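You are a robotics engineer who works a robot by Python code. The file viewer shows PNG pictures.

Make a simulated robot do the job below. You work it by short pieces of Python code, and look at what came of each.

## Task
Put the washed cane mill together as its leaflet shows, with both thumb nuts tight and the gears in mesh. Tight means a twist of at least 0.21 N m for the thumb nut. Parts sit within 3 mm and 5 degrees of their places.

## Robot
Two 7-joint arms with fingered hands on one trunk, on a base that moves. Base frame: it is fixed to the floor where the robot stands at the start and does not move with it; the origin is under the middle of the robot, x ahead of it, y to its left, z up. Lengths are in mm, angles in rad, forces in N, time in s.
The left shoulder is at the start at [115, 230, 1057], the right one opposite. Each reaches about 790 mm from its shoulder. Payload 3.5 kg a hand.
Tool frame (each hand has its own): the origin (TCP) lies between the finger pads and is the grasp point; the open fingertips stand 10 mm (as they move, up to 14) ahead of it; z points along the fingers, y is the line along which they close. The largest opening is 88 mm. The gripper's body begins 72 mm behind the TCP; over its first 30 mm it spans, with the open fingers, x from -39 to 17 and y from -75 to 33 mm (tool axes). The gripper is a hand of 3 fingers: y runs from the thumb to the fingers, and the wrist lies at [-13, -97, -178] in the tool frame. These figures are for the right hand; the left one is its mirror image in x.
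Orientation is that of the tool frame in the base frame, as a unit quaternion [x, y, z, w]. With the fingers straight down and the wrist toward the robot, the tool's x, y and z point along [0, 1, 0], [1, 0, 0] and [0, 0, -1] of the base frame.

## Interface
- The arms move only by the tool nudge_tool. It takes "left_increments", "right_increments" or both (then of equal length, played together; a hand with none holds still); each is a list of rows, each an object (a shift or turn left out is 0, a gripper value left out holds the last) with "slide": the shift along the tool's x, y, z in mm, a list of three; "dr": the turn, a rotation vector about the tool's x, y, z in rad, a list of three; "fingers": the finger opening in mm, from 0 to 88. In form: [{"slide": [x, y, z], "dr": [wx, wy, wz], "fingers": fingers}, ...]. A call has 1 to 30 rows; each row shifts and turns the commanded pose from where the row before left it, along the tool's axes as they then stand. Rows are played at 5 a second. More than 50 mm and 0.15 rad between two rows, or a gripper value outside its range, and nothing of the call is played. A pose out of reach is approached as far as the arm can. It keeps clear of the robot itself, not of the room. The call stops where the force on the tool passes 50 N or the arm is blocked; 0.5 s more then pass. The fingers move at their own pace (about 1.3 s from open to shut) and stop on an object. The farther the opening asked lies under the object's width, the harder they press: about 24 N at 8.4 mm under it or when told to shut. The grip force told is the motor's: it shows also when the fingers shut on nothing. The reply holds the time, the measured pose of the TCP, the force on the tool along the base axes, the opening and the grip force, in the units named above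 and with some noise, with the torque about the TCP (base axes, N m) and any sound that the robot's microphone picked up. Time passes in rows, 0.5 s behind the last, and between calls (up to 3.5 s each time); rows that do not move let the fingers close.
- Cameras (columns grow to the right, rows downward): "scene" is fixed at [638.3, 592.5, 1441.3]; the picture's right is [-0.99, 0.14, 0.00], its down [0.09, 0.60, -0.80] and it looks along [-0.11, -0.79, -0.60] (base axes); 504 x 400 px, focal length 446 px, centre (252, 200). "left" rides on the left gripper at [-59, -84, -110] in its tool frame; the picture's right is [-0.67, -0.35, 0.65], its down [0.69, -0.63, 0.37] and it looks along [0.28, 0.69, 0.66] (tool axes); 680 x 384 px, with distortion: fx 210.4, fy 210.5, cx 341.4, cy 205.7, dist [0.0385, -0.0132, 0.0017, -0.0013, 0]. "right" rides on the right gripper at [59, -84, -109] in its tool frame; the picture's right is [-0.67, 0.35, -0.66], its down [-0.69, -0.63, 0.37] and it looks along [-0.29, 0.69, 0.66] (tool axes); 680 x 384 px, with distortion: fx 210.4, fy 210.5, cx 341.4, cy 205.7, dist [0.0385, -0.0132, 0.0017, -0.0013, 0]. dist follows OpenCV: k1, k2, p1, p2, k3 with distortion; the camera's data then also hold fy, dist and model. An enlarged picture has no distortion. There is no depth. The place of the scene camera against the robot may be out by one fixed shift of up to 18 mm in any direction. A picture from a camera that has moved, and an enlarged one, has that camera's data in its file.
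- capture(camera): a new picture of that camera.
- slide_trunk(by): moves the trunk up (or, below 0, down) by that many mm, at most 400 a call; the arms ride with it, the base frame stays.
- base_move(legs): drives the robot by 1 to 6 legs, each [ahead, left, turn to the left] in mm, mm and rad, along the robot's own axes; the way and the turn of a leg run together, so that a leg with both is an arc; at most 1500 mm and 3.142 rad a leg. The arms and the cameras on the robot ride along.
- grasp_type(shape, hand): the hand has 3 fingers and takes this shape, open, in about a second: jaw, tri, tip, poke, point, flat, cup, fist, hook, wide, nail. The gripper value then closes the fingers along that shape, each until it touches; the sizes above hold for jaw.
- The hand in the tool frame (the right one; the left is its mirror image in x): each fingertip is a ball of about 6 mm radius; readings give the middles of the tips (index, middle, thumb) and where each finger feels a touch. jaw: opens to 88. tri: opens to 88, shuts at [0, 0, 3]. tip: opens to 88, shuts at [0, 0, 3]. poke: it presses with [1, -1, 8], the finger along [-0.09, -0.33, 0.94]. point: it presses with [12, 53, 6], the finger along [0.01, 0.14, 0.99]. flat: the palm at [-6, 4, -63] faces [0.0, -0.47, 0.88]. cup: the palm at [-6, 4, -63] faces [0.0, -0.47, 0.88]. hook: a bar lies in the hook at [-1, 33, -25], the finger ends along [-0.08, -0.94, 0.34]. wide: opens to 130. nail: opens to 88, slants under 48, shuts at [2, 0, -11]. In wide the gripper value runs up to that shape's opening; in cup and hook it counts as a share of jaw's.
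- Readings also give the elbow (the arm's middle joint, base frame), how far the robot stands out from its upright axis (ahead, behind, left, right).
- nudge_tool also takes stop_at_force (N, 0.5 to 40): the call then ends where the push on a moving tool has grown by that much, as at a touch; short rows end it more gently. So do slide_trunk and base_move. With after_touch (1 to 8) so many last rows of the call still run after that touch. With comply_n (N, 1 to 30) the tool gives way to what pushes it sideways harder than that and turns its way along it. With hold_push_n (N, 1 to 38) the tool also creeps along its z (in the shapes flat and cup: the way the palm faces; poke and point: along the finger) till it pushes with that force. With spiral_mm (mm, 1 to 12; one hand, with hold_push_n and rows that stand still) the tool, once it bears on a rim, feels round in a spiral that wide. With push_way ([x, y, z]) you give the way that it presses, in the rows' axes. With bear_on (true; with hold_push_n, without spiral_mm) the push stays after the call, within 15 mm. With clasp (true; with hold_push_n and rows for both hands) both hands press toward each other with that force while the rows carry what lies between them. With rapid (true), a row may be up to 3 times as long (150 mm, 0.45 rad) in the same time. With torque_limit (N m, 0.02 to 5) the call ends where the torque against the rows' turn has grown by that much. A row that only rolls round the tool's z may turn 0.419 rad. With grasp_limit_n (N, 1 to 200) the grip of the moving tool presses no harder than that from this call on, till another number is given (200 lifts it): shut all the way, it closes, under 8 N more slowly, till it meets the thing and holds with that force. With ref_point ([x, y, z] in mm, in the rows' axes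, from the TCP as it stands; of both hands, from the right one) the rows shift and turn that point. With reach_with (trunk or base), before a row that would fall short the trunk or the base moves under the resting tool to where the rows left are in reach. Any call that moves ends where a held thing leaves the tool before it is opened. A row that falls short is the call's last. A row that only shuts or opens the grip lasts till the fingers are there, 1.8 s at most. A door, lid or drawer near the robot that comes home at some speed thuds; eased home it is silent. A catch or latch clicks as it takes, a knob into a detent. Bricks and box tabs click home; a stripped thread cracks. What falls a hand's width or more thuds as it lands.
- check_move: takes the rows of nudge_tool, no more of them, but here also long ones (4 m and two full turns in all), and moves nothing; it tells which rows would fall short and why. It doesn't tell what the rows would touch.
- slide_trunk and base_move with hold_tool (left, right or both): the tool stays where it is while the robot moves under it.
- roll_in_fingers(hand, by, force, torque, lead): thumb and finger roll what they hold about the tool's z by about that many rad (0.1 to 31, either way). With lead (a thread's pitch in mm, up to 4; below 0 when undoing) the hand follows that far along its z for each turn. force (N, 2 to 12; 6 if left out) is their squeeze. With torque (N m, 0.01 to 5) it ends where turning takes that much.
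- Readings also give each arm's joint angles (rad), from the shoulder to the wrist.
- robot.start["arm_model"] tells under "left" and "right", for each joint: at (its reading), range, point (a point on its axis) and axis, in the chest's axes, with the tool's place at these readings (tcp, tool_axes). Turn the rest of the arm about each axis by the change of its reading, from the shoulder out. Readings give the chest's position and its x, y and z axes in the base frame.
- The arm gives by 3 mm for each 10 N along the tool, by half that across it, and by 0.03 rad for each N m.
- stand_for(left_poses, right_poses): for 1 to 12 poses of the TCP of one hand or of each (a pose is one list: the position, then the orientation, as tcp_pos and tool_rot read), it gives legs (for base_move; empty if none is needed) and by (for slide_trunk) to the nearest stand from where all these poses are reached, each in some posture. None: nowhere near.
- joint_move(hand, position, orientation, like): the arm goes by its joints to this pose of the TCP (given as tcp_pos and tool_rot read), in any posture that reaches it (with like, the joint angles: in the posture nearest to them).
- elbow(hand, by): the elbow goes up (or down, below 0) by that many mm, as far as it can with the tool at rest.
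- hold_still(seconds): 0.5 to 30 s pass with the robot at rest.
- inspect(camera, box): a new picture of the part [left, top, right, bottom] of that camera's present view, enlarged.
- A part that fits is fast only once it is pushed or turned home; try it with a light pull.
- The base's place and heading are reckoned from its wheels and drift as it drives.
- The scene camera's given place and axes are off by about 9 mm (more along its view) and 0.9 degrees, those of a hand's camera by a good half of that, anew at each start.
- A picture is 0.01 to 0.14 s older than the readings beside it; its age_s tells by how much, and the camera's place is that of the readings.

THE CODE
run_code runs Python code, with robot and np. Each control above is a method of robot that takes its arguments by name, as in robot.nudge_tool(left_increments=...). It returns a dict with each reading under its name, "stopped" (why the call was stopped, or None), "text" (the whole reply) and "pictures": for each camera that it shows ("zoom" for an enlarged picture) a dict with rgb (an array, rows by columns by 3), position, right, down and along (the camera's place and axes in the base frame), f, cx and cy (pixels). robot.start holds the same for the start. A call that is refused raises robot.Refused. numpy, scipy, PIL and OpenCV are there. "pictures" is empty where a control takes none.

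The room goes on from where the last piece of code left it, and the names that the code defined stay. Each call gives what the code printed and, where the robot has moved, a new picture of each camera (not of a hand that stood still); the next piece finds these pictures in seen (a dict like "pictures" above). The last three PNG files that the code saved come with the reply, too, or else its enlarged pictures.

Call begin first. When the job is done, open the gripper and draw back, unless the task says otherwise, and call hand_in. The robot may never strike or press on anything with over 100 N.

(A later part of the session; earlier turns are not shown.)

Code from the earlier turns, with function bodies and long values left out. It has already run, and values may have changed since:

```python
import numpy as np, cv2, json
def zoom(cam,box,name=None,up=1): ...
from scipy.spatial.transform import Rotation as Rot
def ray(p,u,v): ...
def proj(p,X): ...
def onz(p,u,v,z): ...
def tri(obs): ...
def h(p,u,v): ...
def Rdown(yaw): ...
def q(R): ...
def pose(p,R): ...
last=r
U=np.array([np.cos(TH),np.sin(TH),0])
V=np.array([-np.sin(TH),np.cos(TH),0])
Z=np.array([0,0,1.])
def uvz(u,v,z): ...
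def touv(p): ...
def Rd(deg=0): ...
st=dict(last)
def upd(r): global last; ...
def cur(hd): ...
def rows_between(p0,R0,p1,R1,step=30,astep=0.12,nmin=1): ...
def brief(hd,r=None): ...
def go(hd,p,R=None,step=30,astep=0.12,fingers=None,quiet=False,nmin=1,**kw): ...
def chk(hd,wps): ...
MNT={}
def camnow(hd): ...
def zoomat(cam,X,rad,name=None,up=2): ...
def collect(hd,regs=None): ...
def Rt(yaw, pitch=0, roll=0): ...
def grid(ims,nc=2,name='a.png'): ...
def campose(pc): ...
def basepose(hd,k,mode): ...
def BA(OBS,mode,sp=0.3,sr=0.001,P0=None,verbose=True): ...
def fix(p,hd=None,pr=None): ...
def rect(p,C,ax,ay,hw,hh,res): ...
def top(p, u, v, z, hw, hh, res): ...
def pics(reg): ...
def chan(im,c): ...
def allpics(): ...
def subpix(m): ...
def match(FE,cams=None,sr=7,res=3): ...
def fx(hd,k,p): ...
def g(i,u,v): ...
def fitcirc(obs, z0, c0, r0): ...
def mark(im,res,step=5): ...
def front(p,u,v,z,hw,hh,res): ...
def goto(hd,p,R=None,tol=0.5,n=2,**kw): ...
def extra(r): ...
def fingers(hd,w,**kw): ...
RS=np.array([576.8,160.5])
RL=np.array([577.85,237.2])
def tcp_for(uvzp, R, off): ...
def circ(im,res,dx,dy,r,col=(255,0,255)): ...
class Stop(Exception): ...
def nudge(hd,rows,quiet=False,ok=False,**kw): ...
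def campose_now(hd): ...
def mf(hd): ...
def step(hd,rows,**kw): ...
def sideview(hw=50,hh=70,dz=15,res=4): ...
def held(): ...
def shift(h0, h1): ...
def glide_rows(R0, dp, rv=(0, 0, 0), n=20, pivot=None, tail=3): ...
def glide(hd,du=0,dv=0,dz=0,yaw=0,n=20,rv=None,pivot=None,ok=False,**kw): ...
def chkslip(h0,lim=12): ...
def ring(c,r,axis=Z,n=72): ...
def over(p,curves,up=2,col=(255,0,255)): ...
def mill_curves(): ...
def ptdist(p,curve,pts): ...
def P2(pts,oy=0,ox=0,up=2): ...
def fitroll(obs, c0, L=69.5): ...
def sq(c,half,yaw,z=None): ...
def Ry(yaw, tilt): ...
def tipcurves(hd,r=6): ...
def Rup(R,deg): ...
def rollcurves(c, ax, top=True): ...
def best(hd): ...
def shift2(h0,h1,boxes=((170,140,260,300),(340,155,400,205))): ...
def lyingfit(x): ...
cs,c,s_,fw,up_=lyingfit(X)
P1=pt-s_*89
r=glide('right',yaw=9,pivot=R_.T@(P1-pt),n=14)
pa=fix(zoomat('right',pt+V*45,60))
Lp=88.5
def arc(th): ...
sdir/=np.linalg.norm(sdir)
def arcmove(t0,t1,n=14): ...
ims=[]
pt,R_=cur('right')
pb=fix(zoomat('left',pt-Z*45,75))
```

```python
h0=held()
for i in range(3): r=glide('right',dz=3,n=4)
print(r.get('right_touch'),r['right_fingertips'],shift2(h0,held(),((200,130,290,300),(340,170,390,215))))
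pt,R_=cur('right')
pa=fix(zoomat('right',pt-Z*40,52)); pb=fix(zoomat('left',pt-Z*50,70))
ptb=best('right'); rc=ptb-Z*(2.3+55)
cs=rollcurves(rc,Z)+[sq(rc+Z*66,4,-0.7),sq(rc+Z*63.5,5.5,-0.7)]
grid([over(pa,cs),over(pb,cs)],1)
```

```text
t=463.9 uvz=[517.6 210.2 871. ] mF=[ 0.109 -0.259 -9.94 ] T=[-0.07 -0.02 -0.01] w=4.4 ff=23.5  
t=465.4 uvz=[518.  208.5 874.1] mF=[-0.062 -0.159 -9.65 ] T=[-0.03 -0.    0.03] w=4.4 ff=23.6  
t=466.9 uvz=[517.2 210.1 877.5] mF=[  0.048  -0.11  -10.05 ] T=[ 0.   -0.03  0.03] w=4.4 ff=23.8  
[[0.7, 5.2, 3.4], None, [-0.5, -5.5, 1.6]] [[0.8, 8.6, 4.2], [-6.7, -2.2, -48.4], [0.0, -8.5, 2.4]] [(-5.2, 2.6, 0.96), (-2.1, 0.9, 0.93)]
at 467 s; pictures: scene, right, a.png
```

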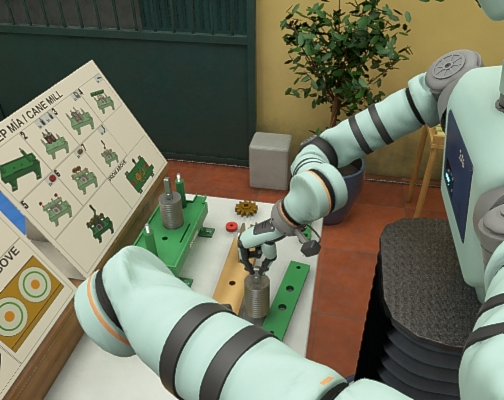

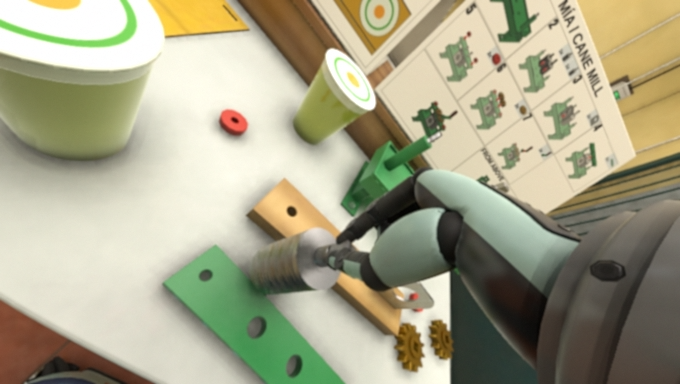

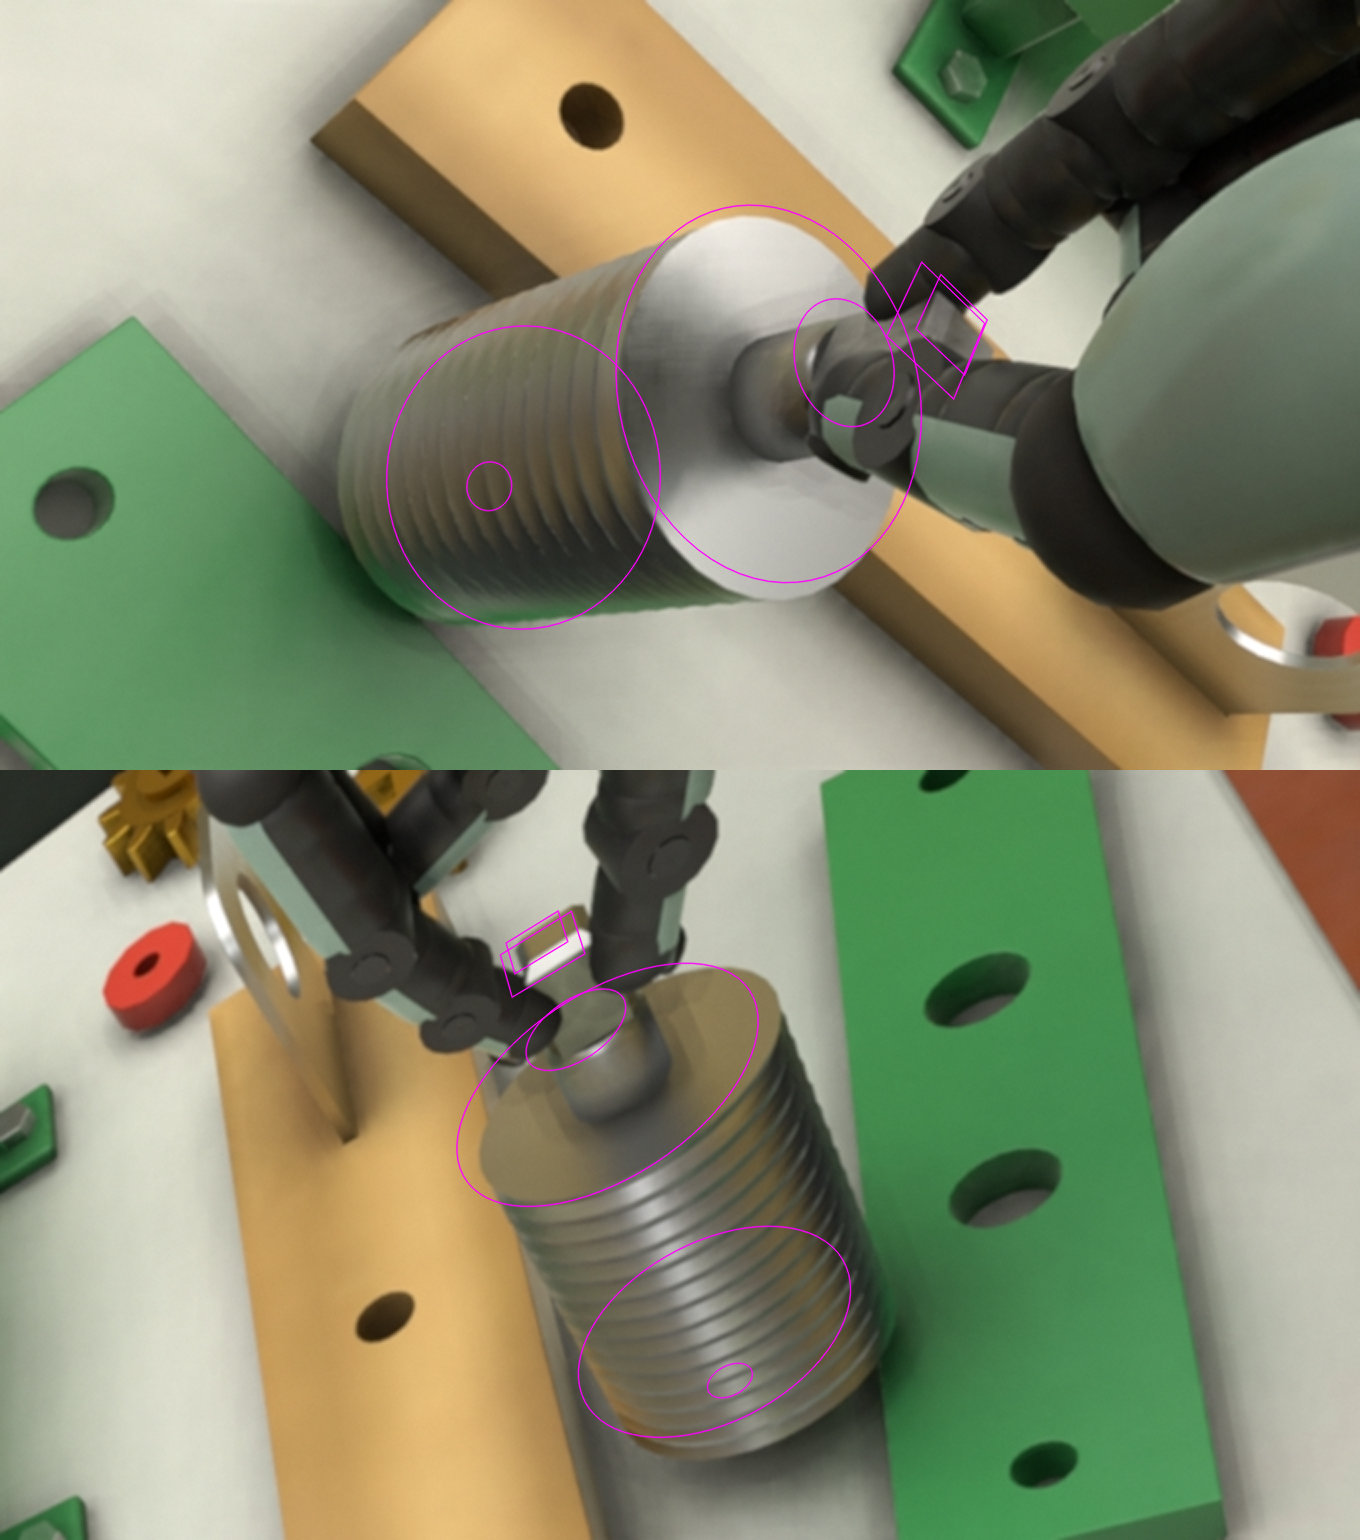

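```python
c,ax=fitroll([(pa,0,23.7,P2([(620,370),(660,260),(750,216),(860,275),(890,500),(780,599),(660,520)])),(pa,68,23.7,P2([(338,480),(360,395),(405,345),(360,560),(440,622)])),
 (pb,0,23.7,P2([(481,1165),(500,1095),(730,967),(780,1010),(740,1095),(650,1170),(540,1204)],770)),(pb,68,23.7,P2([(690,1459),(800,1428),(870,1375),(892,1320),(620,1425)],770))],(515,210,854))
pc_,Rc_=campose_now('right')
print('pinch height point on axis, tool frame',Rc_.T@(c-ax*21-pc_),'pin',touv(c+ax*84))
BX=((200,130,290,300),(340,170,390,215))
h0=held()
def chk2(lim=10):
    s_=shift2(h0,held(),BX); print('    slip',s_,last.get('right_touch'))
    if s_[1] is None or np.hypot(*s_[1][:2])>lim: raise Stop('slip')
glide('right',dz=22,n=10); chk2()
glide('right',du=62,dv=-35,n=24); chk2()
```

```text
top [516.37  209.994 851.777] tilt% [-3.599 10.515] res [1.9 1.  1.5 5.9 1.9 0.2 3.6 0.4 0.4 0.5 1.3 2.3 4.4 1.8 1.8 6.  4.3 4.  1.4 3.6 5.7 8.  4.8 1. ]
pinch height point on axis, tool frame [-3.41  -1.427  4.36 ] pin [513.365 218.772 768.291]
t=469.6 uvz=[516.3 210.1 901.6] mF=[ 0.307 -0.001 -9.98 ] T=[-0.04 -0.03 -0.02] w=5.0 ff=23.7  
    slip [(-1.8, 1.1, 0.99), (-1.6, 0.3, 0.99)] [[0.9, 5.1, 3.3], None, [0.8, -5.4, 2.1]]
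t=475.1 uvz=[578.3 175.  900.6] mF=[ 0.146 -0.024 -9.97 ] T=[-0.03 -0.03  0.  ] w=5.0 ff=24.1  
    slip [(-4.2, 2.5, 0.87), (23.0, -12.4, 0.69)] [[1.8, 4.9, 3.2], None, [1.6, -6.0, 1.6]]
Traceback (most recent call last):
  File "code75", line 11, in <module>
    glide('right',du=62,dv=-35,n=24); chk2()
                                      ~~~~^^
  File "code75", line 9, in chk2
    if s_[1] is None or np.hypot(*s_[1][:2])>lim: raise Stop('slip')
                                                  ^^^^^^^^^^^^^^^^^^
Stop: slip
at 475 s; pictures: scene, right, 600_zoom.png, 602_zoom.png, 604_zoom.png
```

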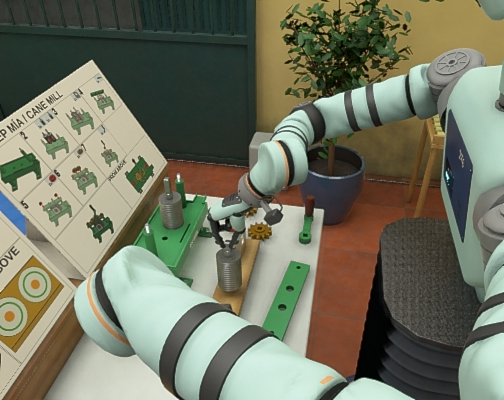

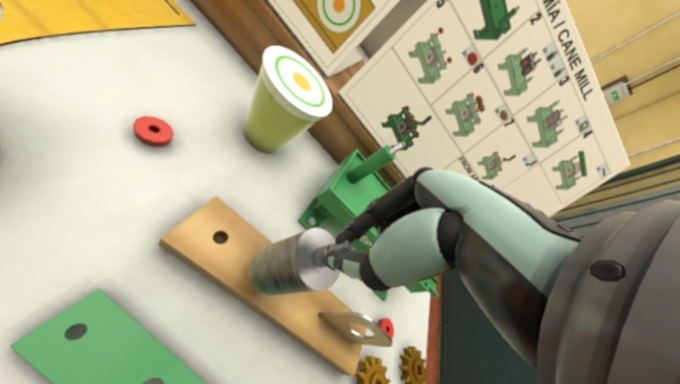

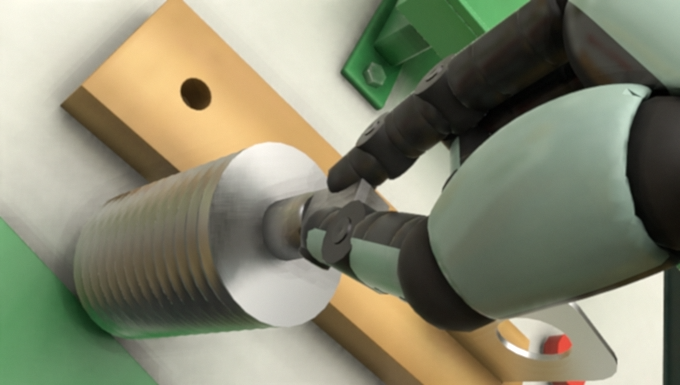

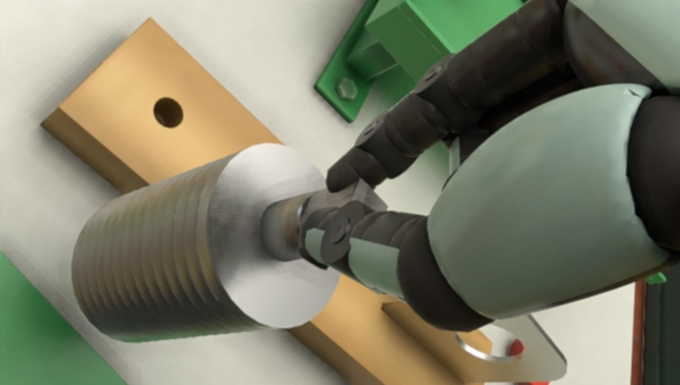

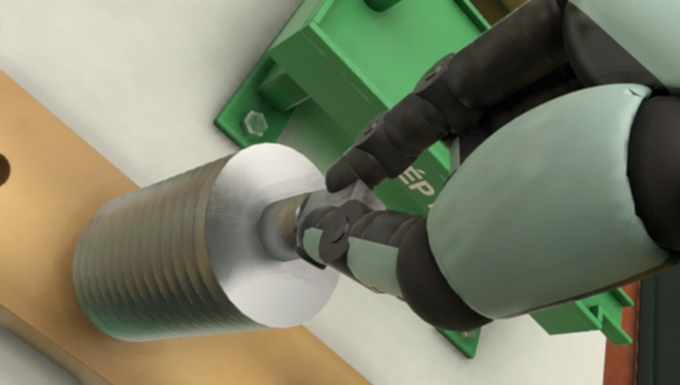

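```python
pt,R_=cur('right')
pa=fix(zoomat('right',pt-Z*50+V*10,62)); pb=fix(zoomat('left',pt-Z*65,70))
cs=[ring(uvz(*RS,782.5),6.7),ring(uvz(*RL,782.5),6.7)]+mill_curves()
grid([over(pa,cs),over(pb,cs)],1)
```

```text
at 475 s; pictures: a.png
```

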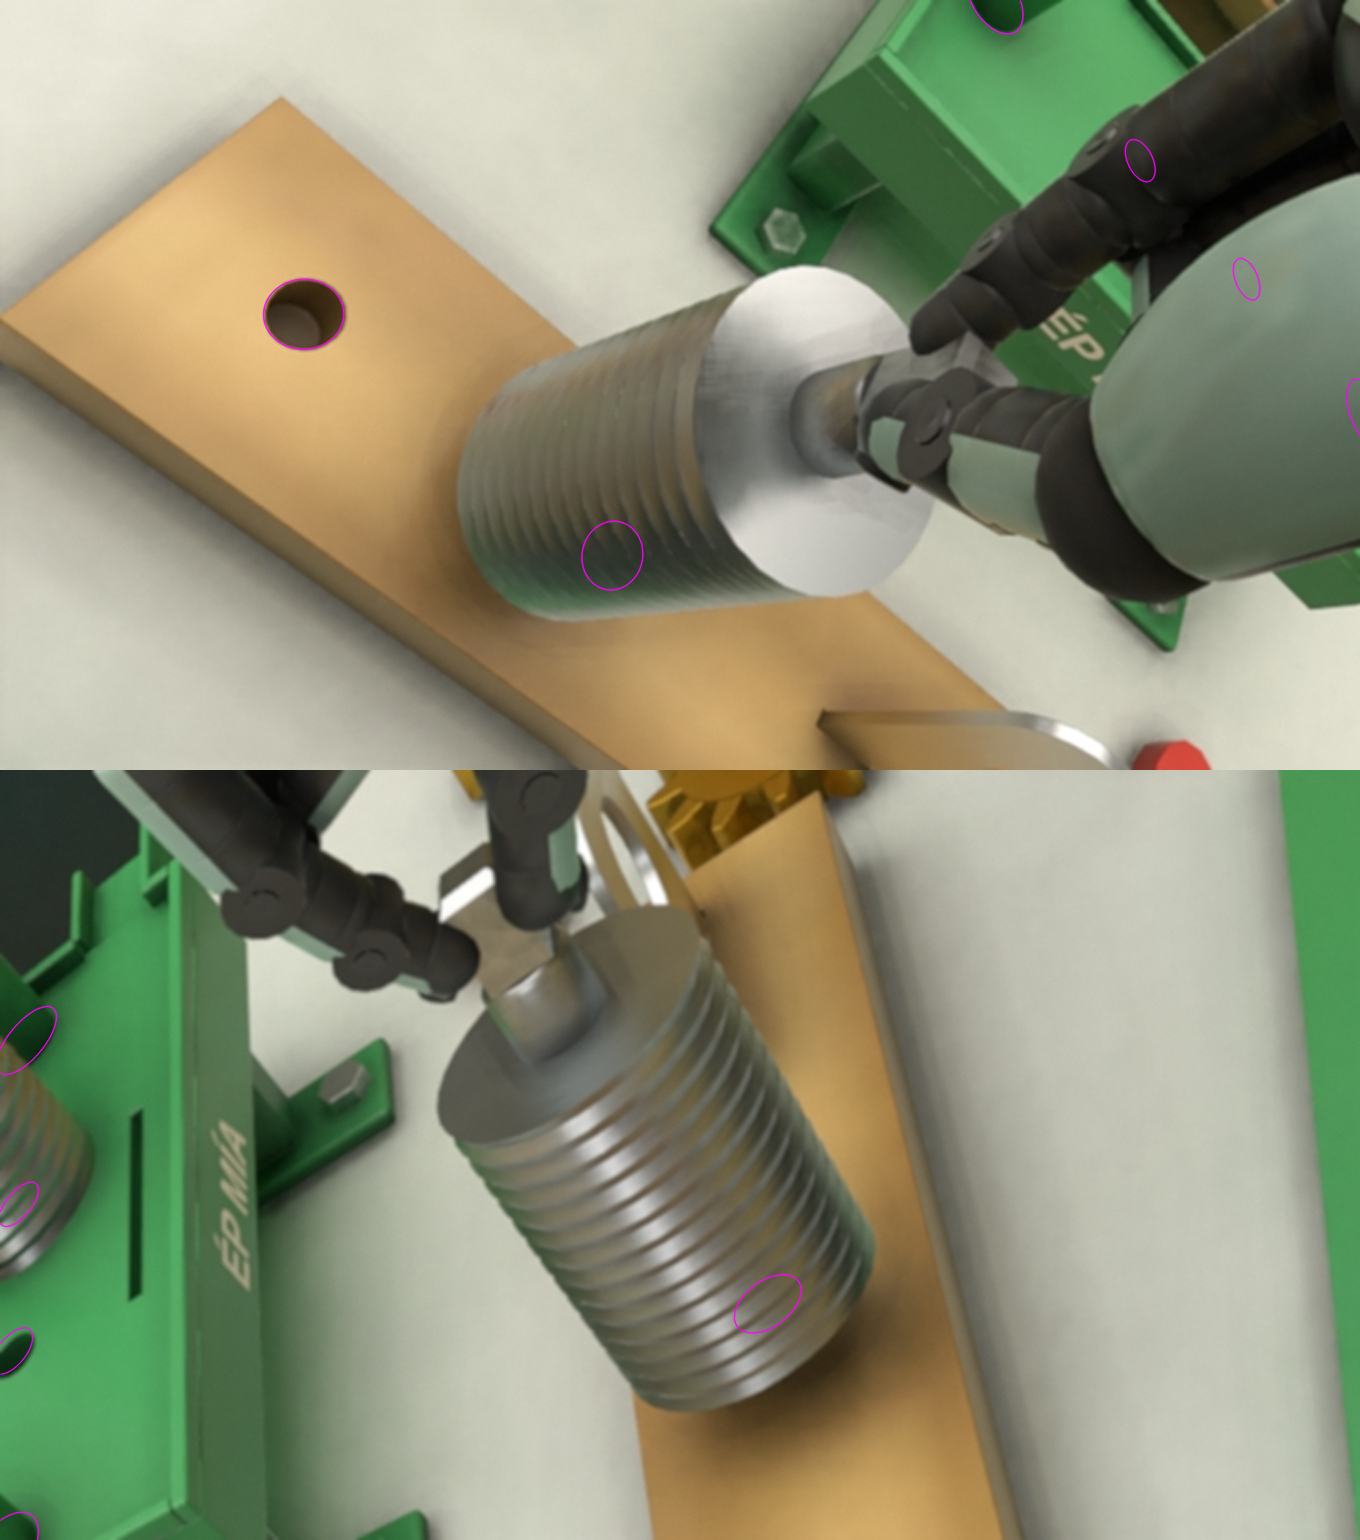

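```python
oR=[(pa,0,23.8,P2([(694,420),(712,335),(760,278),(808,265),(880,298),(930,515),(890,575),(835,597),(770,570),(715,505)])),(pa,68,23.8,P2([(458,490),(472,430),(505,385),(475,560),(520,605),(565,620)]))]
oL=[(pb,0,23.8,P2([(438,1100),(465,1040),(670,906),(700,935),(670,1010),(590,1100),(490,1143)],770)),(pb,68,23.8,P2([(690,1412),(780,1380),(850,1310),(874,1250),(640,1392)],770))]
for o in(oR,oL,oR+oL):
    c,ax=fitroll(o,(577,175,876)); print('  pin',touv(c+ax*84),'axis at pinch',touv(c-ax*21))
print(touv(best('right')))
```

```text
top [577.251 174.35  875.208] tilt% [-2.81   9.875] res [0.8 0.2 0.  0.2 0.4 0.  0.4 0.6 2.  0.  0.5 0.1 0.6 0.5 0.6 0.4]
  pin [574.903 182.601 791.647] axis at pinch [577.838 172.287 896.098]
top [576.631 178.374 876.218] tilt% [-3.619 11.184] res [0.1 0.  0.  0.3 1.2 1.7 0.7 0.7 1.5 0.4 1.2 2. ]
  pin [573.611 187.704 792.793] axis at pinch [577.386 176.041 897.075]
top [577.967 173.764 873.188] tilt% [-3.429 10.3  ] res [0.3 0.4 0.8 1.8 1.9 2.2 1.9 1.2 2.3 0.6 0.1 0.4 0.4 0.3 1.3 0.6 0.2 0.7 1.1 2.4 0.1 2.2 0.2 4.  5.3 3.7 2.6 1. ]
  pin [575.103 182.365 789.679] axis at pinch [578.683 171.613 894.066]
[579.074 175.167 900.289]
at 475 s; pictures: 608_zoom.png
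```

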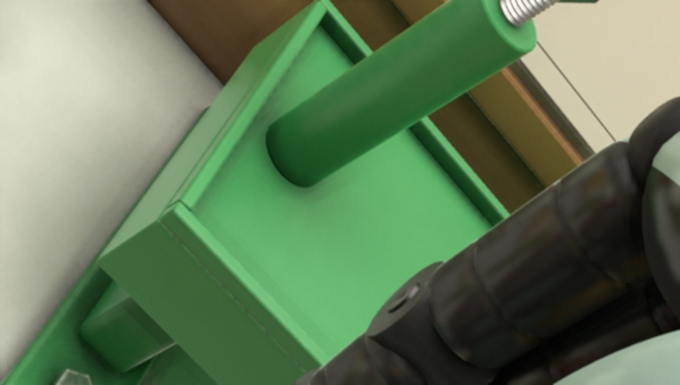

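```python
glide('right',du=-1.0,dv=-15,rv=-U*0.07+V*(-0.028),pivot=(0.8,0,2.5),n=14)
brief('right')
pt,R_=cur('right')
pa=fix(zoomat('right',pt-Z*50+V*15,66))
cs=[ring(uvz(*RS,782.5),6.7),ring(uvz(*RL,782.5),6.7),ring(uvz(*RS,875),23.8),ring(uvz(*RS,807),23.8)]
grid([over(pa,cs)],1)
```

```text
t=478.6 uvz=[577.7 158.1 901.3] mF=[ 0.089 -0.012 -9.94 ] T=[-0.06 -0.   -0.01] w=5.0 ff=23.7  
t=478.6 right uvz=[577.7 158.1 901.3] yaw=-0.6 tilt=[ 1.5 -4.2] F=[  0.2   1.1 -10.2] T=[-0.06 -0.   -0.01] w=5.0 ff=23.7 stop=None
at 479 s; pictures: scene, right, a.png
```

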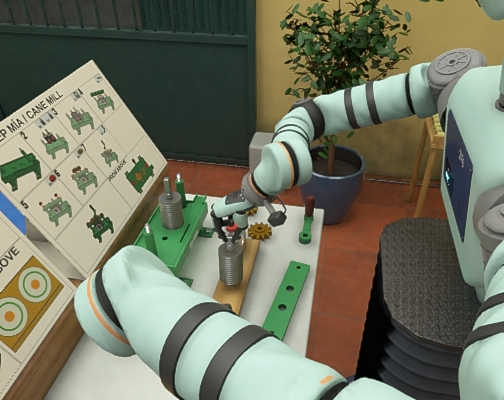

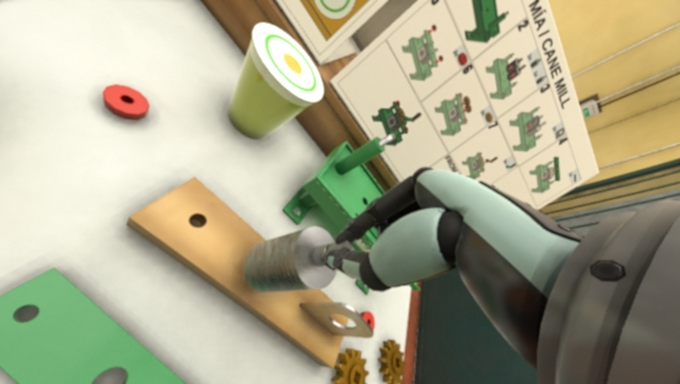

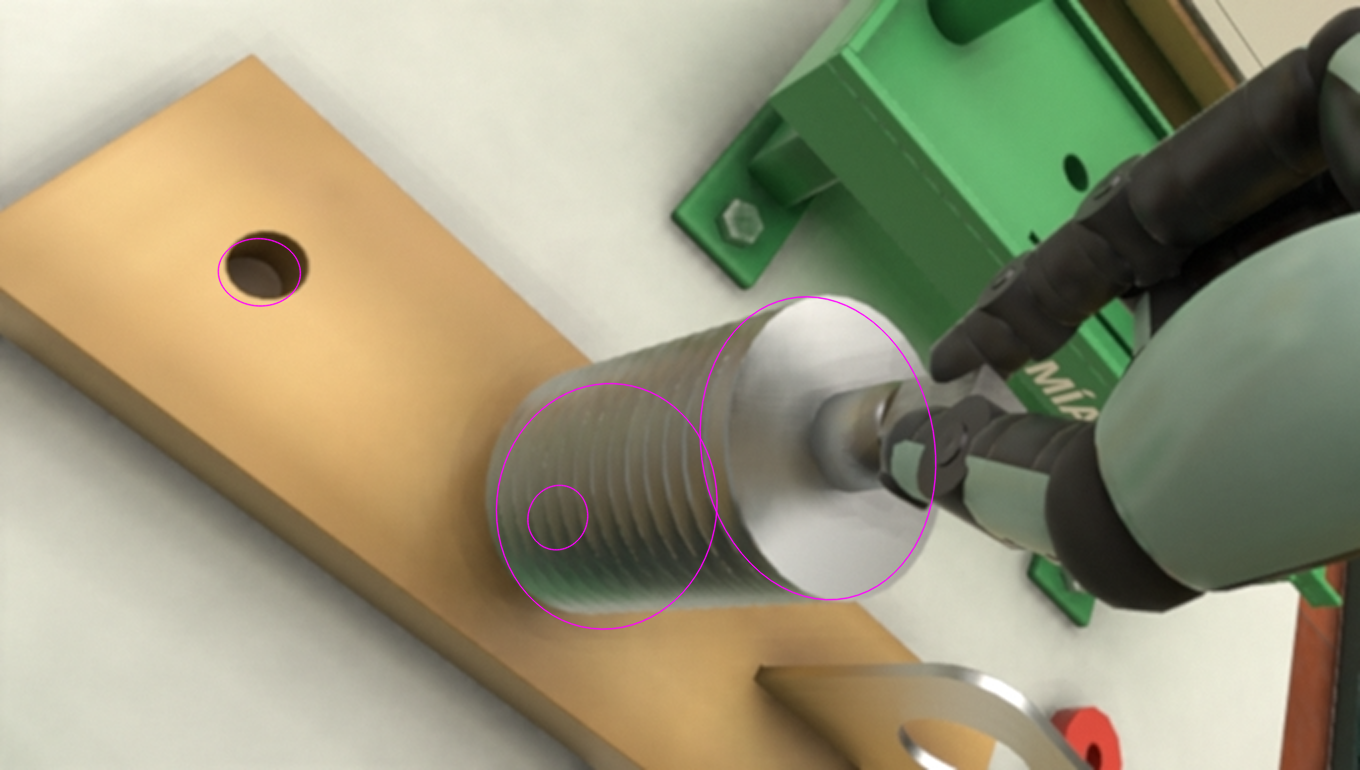

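```python
hobs=touv(onz(pa,*P2([(267,264)])[0],782.5)); off=hobs[:2]-RL; print('pose offset',off)
c,ax=fitroll([(pa,0,23.8,P2([(725,440),(738,365),(775,312),(822,294),(885,320),(938,510),(905,570),(845,599),(790,583),(742,520)])),(pa,68,23.8,P2([(486,500),(500,435),(530,395),(497,555),(535,600),(580,611)]))],(577,160,876))
pin=touv(c+ax*84); print('pin',pin,'to hole',RS+off-pin[:2])
```

```text
pose offset [1.923 0.203]
top [577.338 159.088 877.213] tilt% [-1.275  8.81 ] res [0.1 0.3 0.  0.2 0.2 1.  0.3 0.8 0.4 0.2 0.1 0.2 0.5 0.8 0.6 2.2]
pin [576.271 166.459 793.544] to hole [ 2.452 -5.755]
at 479 s; pictures: none, as the robot has not moved
```

```python
glide('right',du=2.3,dv=-5.8,dz=-5,n=8)
for i in range(4):
    glide('right',dz=-2.5,n=3)
    if mf('right')[2]>-6: break
pt,R_=cur('right')
pa=fix(zoomat('right',pt-Z*50+V*15,66)); pb=fix(zoomat('left',pt-Z*65,70))
cs=[ring(uvz(*RS,782.5),6.7),ring(uvz(*RL,782.5),6.7),ring(uvz(*RS,862),23.8),ring(uvz(*RS,794),23.8)]
grid([over(pa,cs),over(pb,cs)],1)
```

```text
t=480.9 uvz=[580.6 153.4 896.8] mF=[ 0.146 -0.088 -9.94 ] T=[-0.03  0.01  0.  ] w=5.0 ff=24.1  
t=482.2 uvz=[581.4 152.  892.7] mF=[-0.01   0.092 -8.57 ] T=[-0.03  0.01  0.03] w=5.0 ff=24.1  
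t=483.5 uvz=[579.  153.3 893.3] mF=[-0.085  0.373 -4.66 ] T=[ 0.02 -0.02 -0.01] w=5.1 ff=24.4
at 484 s; pictures: scene, right, a.png
```

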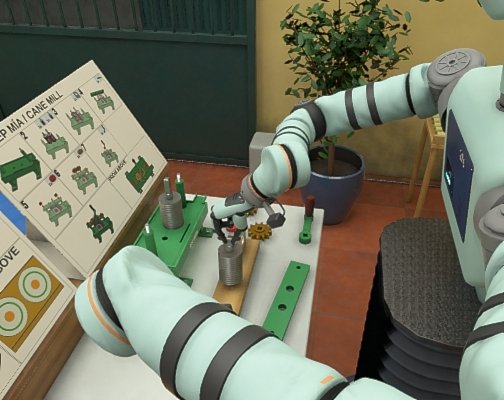

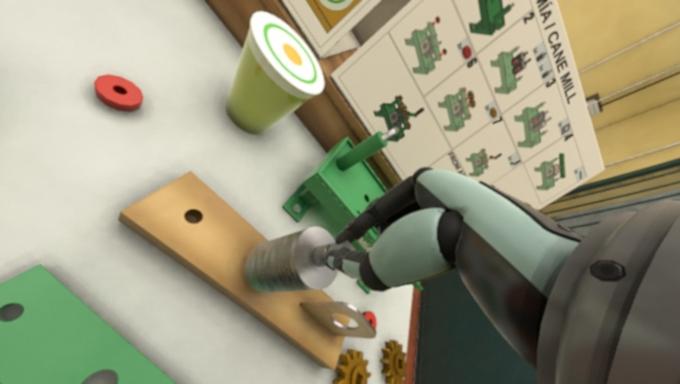

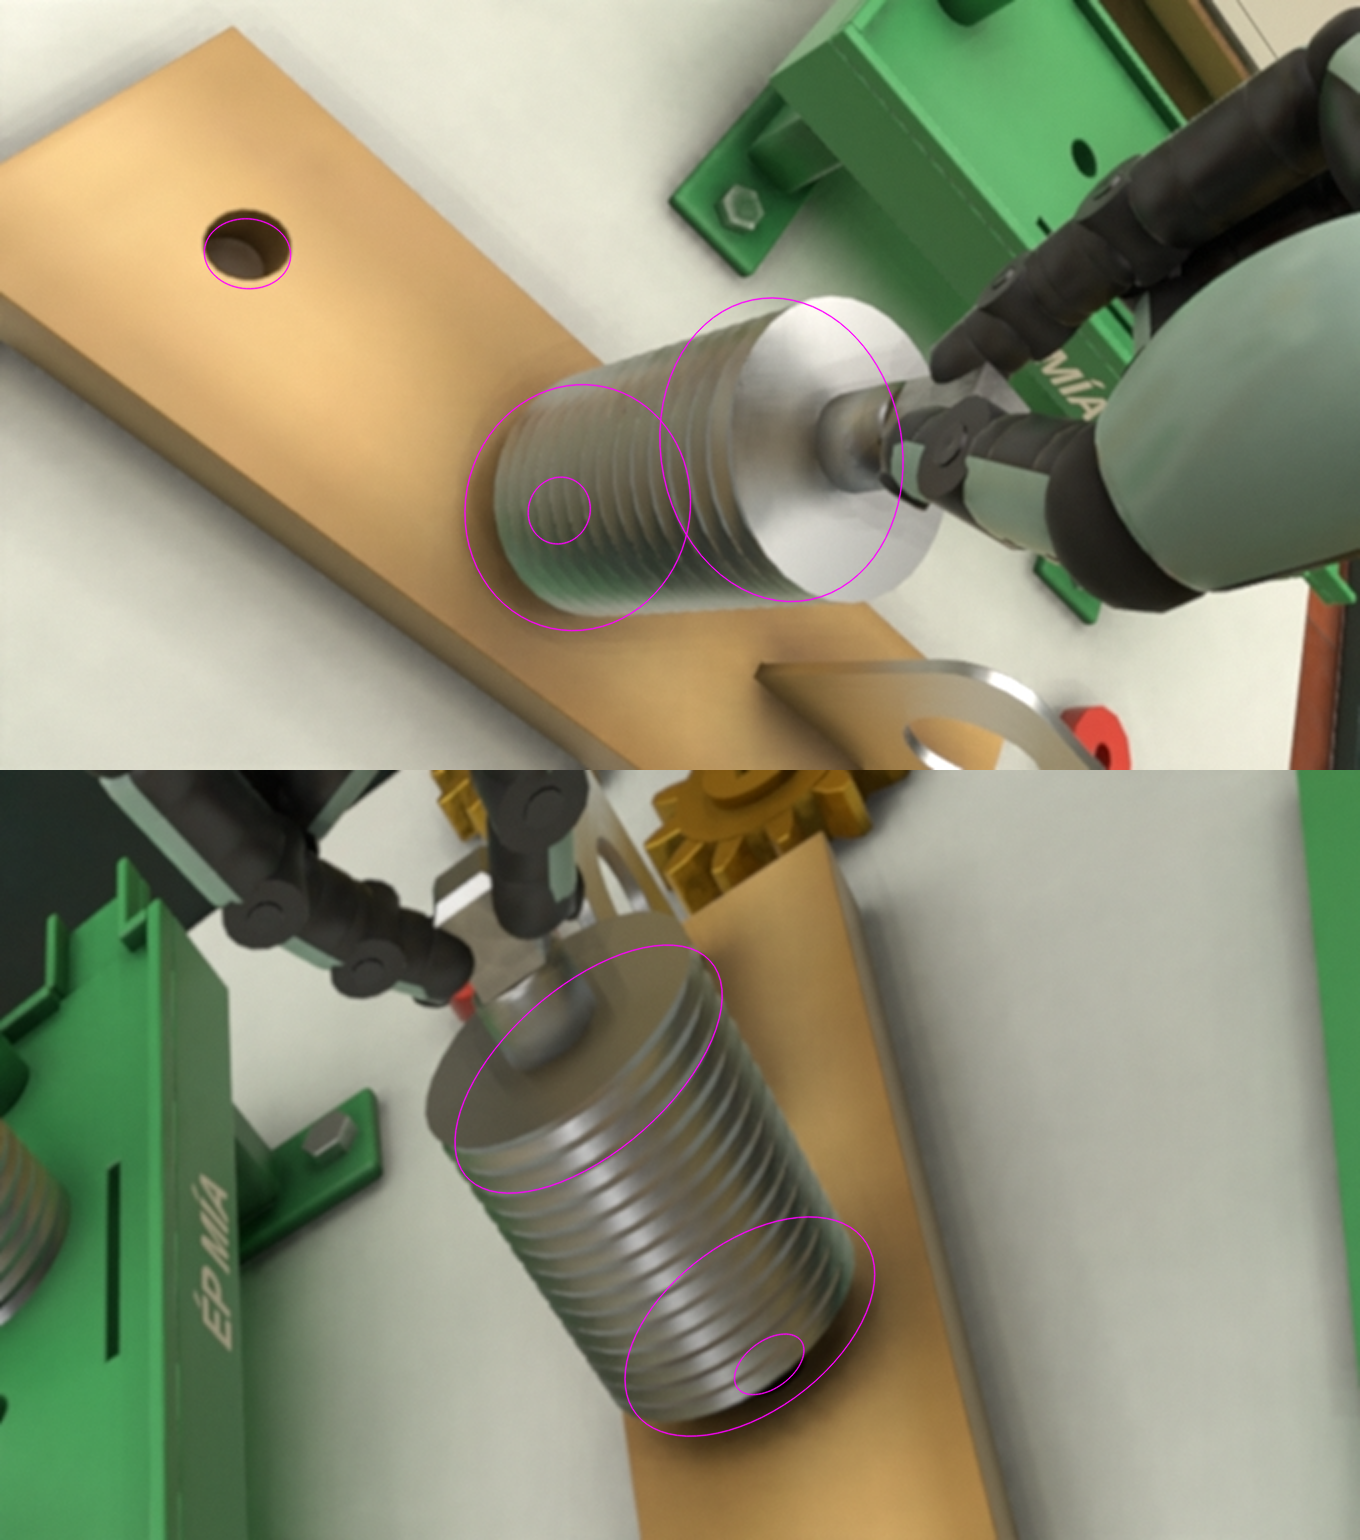

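```python
hobs=touv(onz(pa,*P2([(247,244)])[0],782.5)); off=hobs[:2]-RL; print('pose offset',off)
oR=[(pa,0,23.8,P2([(732,440),(745,365),(780,313),(830,295),(890,322),(942,515),(910,572),(852,602),(797,585),(750,522)])),(pa,68,23.8,P2([(495,505),(508,440),(540,398),(506,560),(545,604),(590,615)]))]
oL=[(pb,0,23.8,P2([(426,1105),(452,1045),(660,912),(695,940),(665,1012),(580,1105),(478,1148)],770)),(pb,68,23.8,P2([(675,1421),(765,1392),(835,1322),(855,1265),(625,1405)],770))]
for o in(oR,oL):
    c,ax=fitroll(o,(577,160,870)); pin=touv(c+ax*84); print('pin',pin,'to hole',RS+off-pin[:2])
print(touv(best('right')))
```

```text
pose offset [1.121 1.305]
top [579.959 154.539 868.363] tilt% [-1.427  7.788] res [0.4 0.5 0.6 0.8 0.3 0.2 0.7 0.2 0.8 0.1 0.3 0.3 0.7 1.  0.4 2. ]
pin [578.763 161.061 784.625] to hole [-0.842  0.744]
top [577.388 159.948 870.944] tilt% [-0.888  9.035] res [0.6 0.2 0.9 1.1 1.7 0.7 0.6 0.1 2.4 0.4 2.1 2.3]
pin [576.645 167.506 787.288] to hole [ 1.276 -5.701]
[580.45  154.647 893.243]
at 484 s; pictures: 618_zoom.png
```

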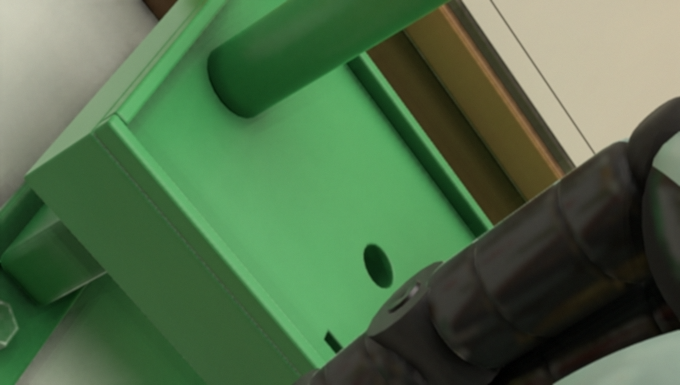

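```python
def Rlook(yaw,pitch): # tool yawed, then fingers leaning along its own heading
    return Rt(yaw)@Rot.from_rotvec([-np.radians(pitch),0,0]).as_matrix()
Rl=Rlook(-90,30); print(touv(Rl[:,2]))
Tl=uvz(578,392,908)-Rl@MNT['left'][0]; print(touv(Tl))
chk('left',[(Tl+uvz(0,60,110),Rl),(Tl,Rl)])
```

```text
[ 0.    -0.5   -0.866]
[635.523 263.591 855.318]
every row is in reach
left fingertips at the last pose, as now bent (base frame): [[667.0, 5.0, 877.0], [680.0, -1.0, 877.0], [700.0, 85.0, 829.0]]
at 484 s; pictures: scene
```

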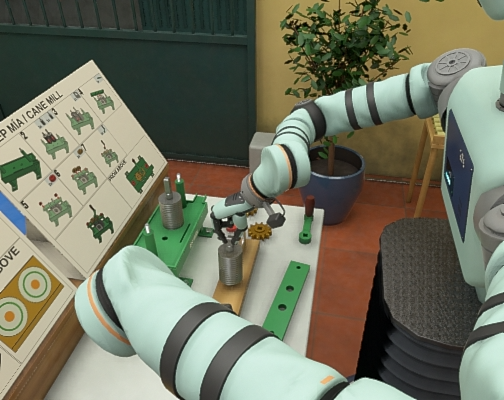

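```python
fingers('left',25)
go('left',Tl+uvz(0,70,120),Rl,step=15,astep=0.06)
go('left',Tl,Rl,step=12,stop_at_force=4)
upd(robot.hold_still(seconds=0.5)); brief('right'); print(mf('right'))
pb=fix(zoomat('left',uvz(*RS,795),32)); pc=fix(zoomat('left',uvz(*RS,835),70))
cs=[ring(uvz(*RS,782.5),6.7),ring(uvz(*RL,782.5),6.7)]
grid([over(pb,cs),over(pc,cs)],1)
```

```text
t=485.4 left uvz=[599.7 453.9 988.4] yaw=-59.8 tilt=[-0.1 -0.2] F=[ 0.1 -1.1  0.3] T=[0.03 0.01 0.01] w=23.1 ff=0.1 stop=None
   > left_mean force: [0.1, -0.15, -0.07]
   > right_mean force: [-0.05, -0.24, -4.39]
   > right_touch: [[0.6, 5.0, 3.4], -, [1.0, -6.0, 1.4]]
   tips [[-4.6, 15.9, 3.1], [8.8, 18.3, 3.8], [-0.2, -15.6, 2.2]]
t=488.5 left uvz=[634.1 332.7 974.4] yaw=-90.2 tilt=[  0.1 -28.4] F=[ 0.2  0.8 -0.6] T=[ 0.02 -0.   -0.03] w=24.6 ff=0.1 stop=None
   > right_touch: [[2.0, 5.5, 3.9], -, [0.6, -6.3, 2.5]]
t=494.4 left uvz=[634.6 263.3 853.4] yaw=-90.0 tilt=[ -0.1 -28.7] F=[-0.8 -0.1  0.5] T=[ 0.02 -0.03  0.04] w=24.6 ff=0.0 stop=None
   > right_touch: [[1.7, 4.7, 3.1], -, [0.4, -6.0, 2.5]]
t=494.9 right uvz=[578.8 152.7 893.3] yaw=-0.6 tilt=[ 1.8 -4. ] F=[-0.1 -0.7 -4.5] T=[ 0.01 -0.03  0.01] w=5.1 ff=23.5 stop=None
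[-0.356 -0.195 -4.17 ]
at 495 s; pictures: scene, left, a.png
```

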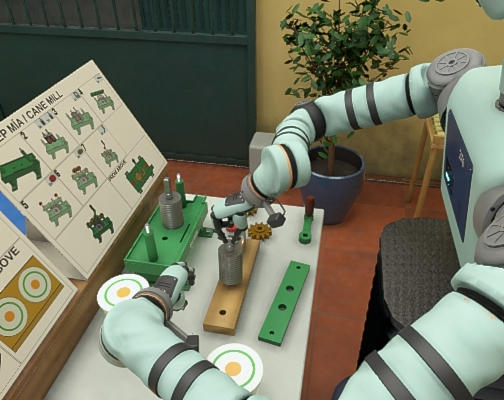

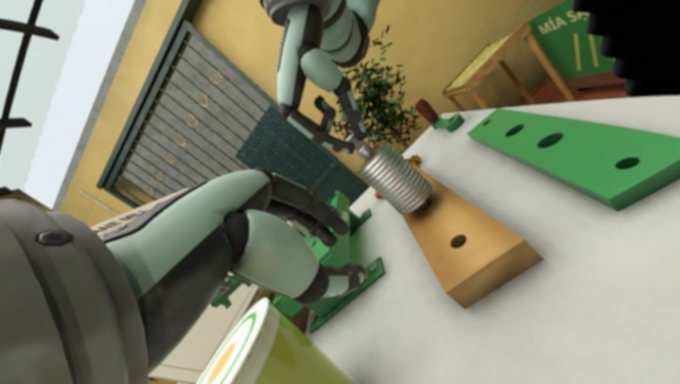

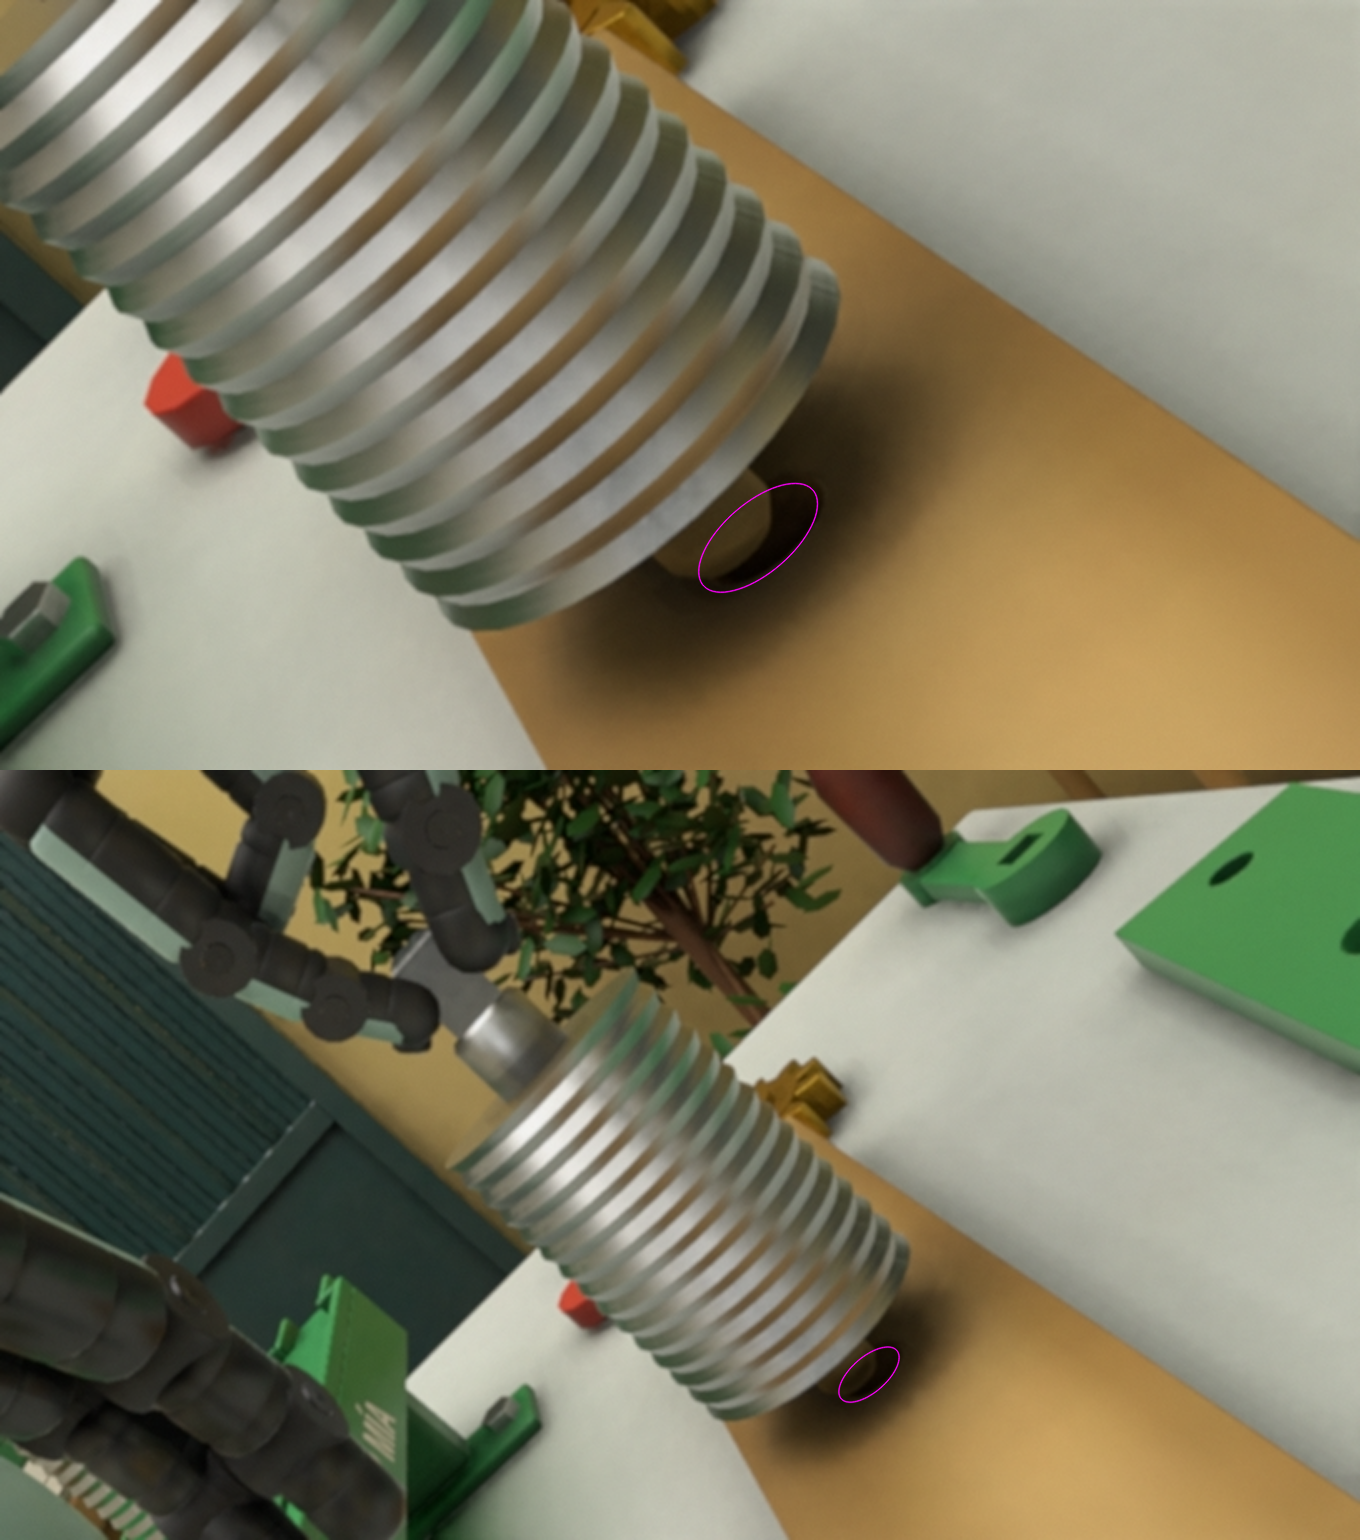

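```python
def boost(im,g=0.5): return (255*(im/255.)**g).astype(np.uint8)
def side(p,u,v,z,hw,hh,res): return rect(p,uvz(u,v,z),-U,-Z,hw,hh,res)[0]   # seen from the left: right = -u
grid([mark(boost(side(pb,*RS,790,30,18,12)),12,1),circ(mark(boost(top(pb,*RS,782.5,18,18,12)),12,1),12,0,0,6.7)],2)
print(touv(pb['position']))
```

```text
[571.243 389.691 908.223]
at 495 s; pictures: a.png
```

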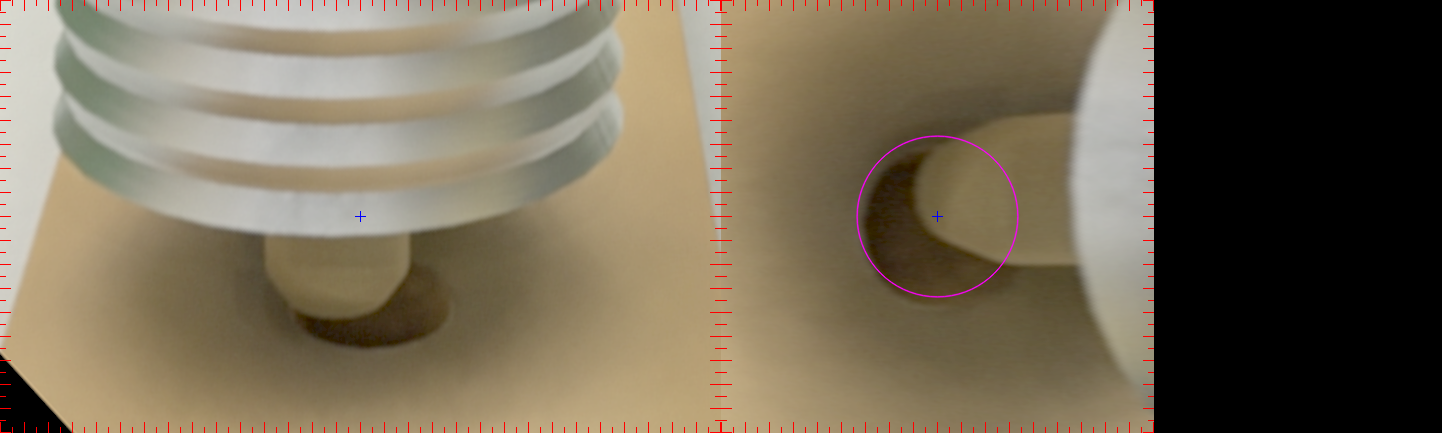

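```python
glide('right',dz=4.5,n=4)
glide('right',du=-2.6,dv=1.0,n=5)
ims=[]
def pinview(H,z0): 
    pb=fix(zoomat('left',uvz(*H,z0+12),32)); return mark(boost(side(pb,*H,z0+8,30,18,11)),11,1)
ims.append(pinview(RS,782.5))
for i in range(3):
    glide('right',dz=-2.5,n=3); ims.append(pinview(RS,782.5))
    if mf('right')[2]>-6: break
grid(ims,2)
```

```text
t=496.3 uvz=[579.7 153.9 895.5] mF=[ 0.089 -0.075 -9.49 ] T=[-0.03 -0.03 -0.02] w=5.1 ff=23.9  
t=498.0 uvz=[578.7 154.1 896.1] mF=[-0.162  0.103 -9.64 ] T=[-0.01  0.02  0.01] w=5.1 ff=23.7  
t=499.3 uvz=[578.1 154.7 894.1] mF=[-0.115  0.183 -9.73 ] T=[-0.01  0.04 -0.03] w=5.1 ff=24.4  
t=500.6 uvz=[578.4 155.1 890.9] mF=[ 0.068 -0.23  -9.84 ] T=[-0.02 -0.02 -0.03] w=5.1 ff=24.0  
t=501.9 uvz=[580.1 155.2 886.9] mF=[-0.171  0.1   -9.78 ] T=[-0.03  0.01 -0.01] w=5.1 ff=23.9
at 502 s; pictures: scene, right, a.png
```

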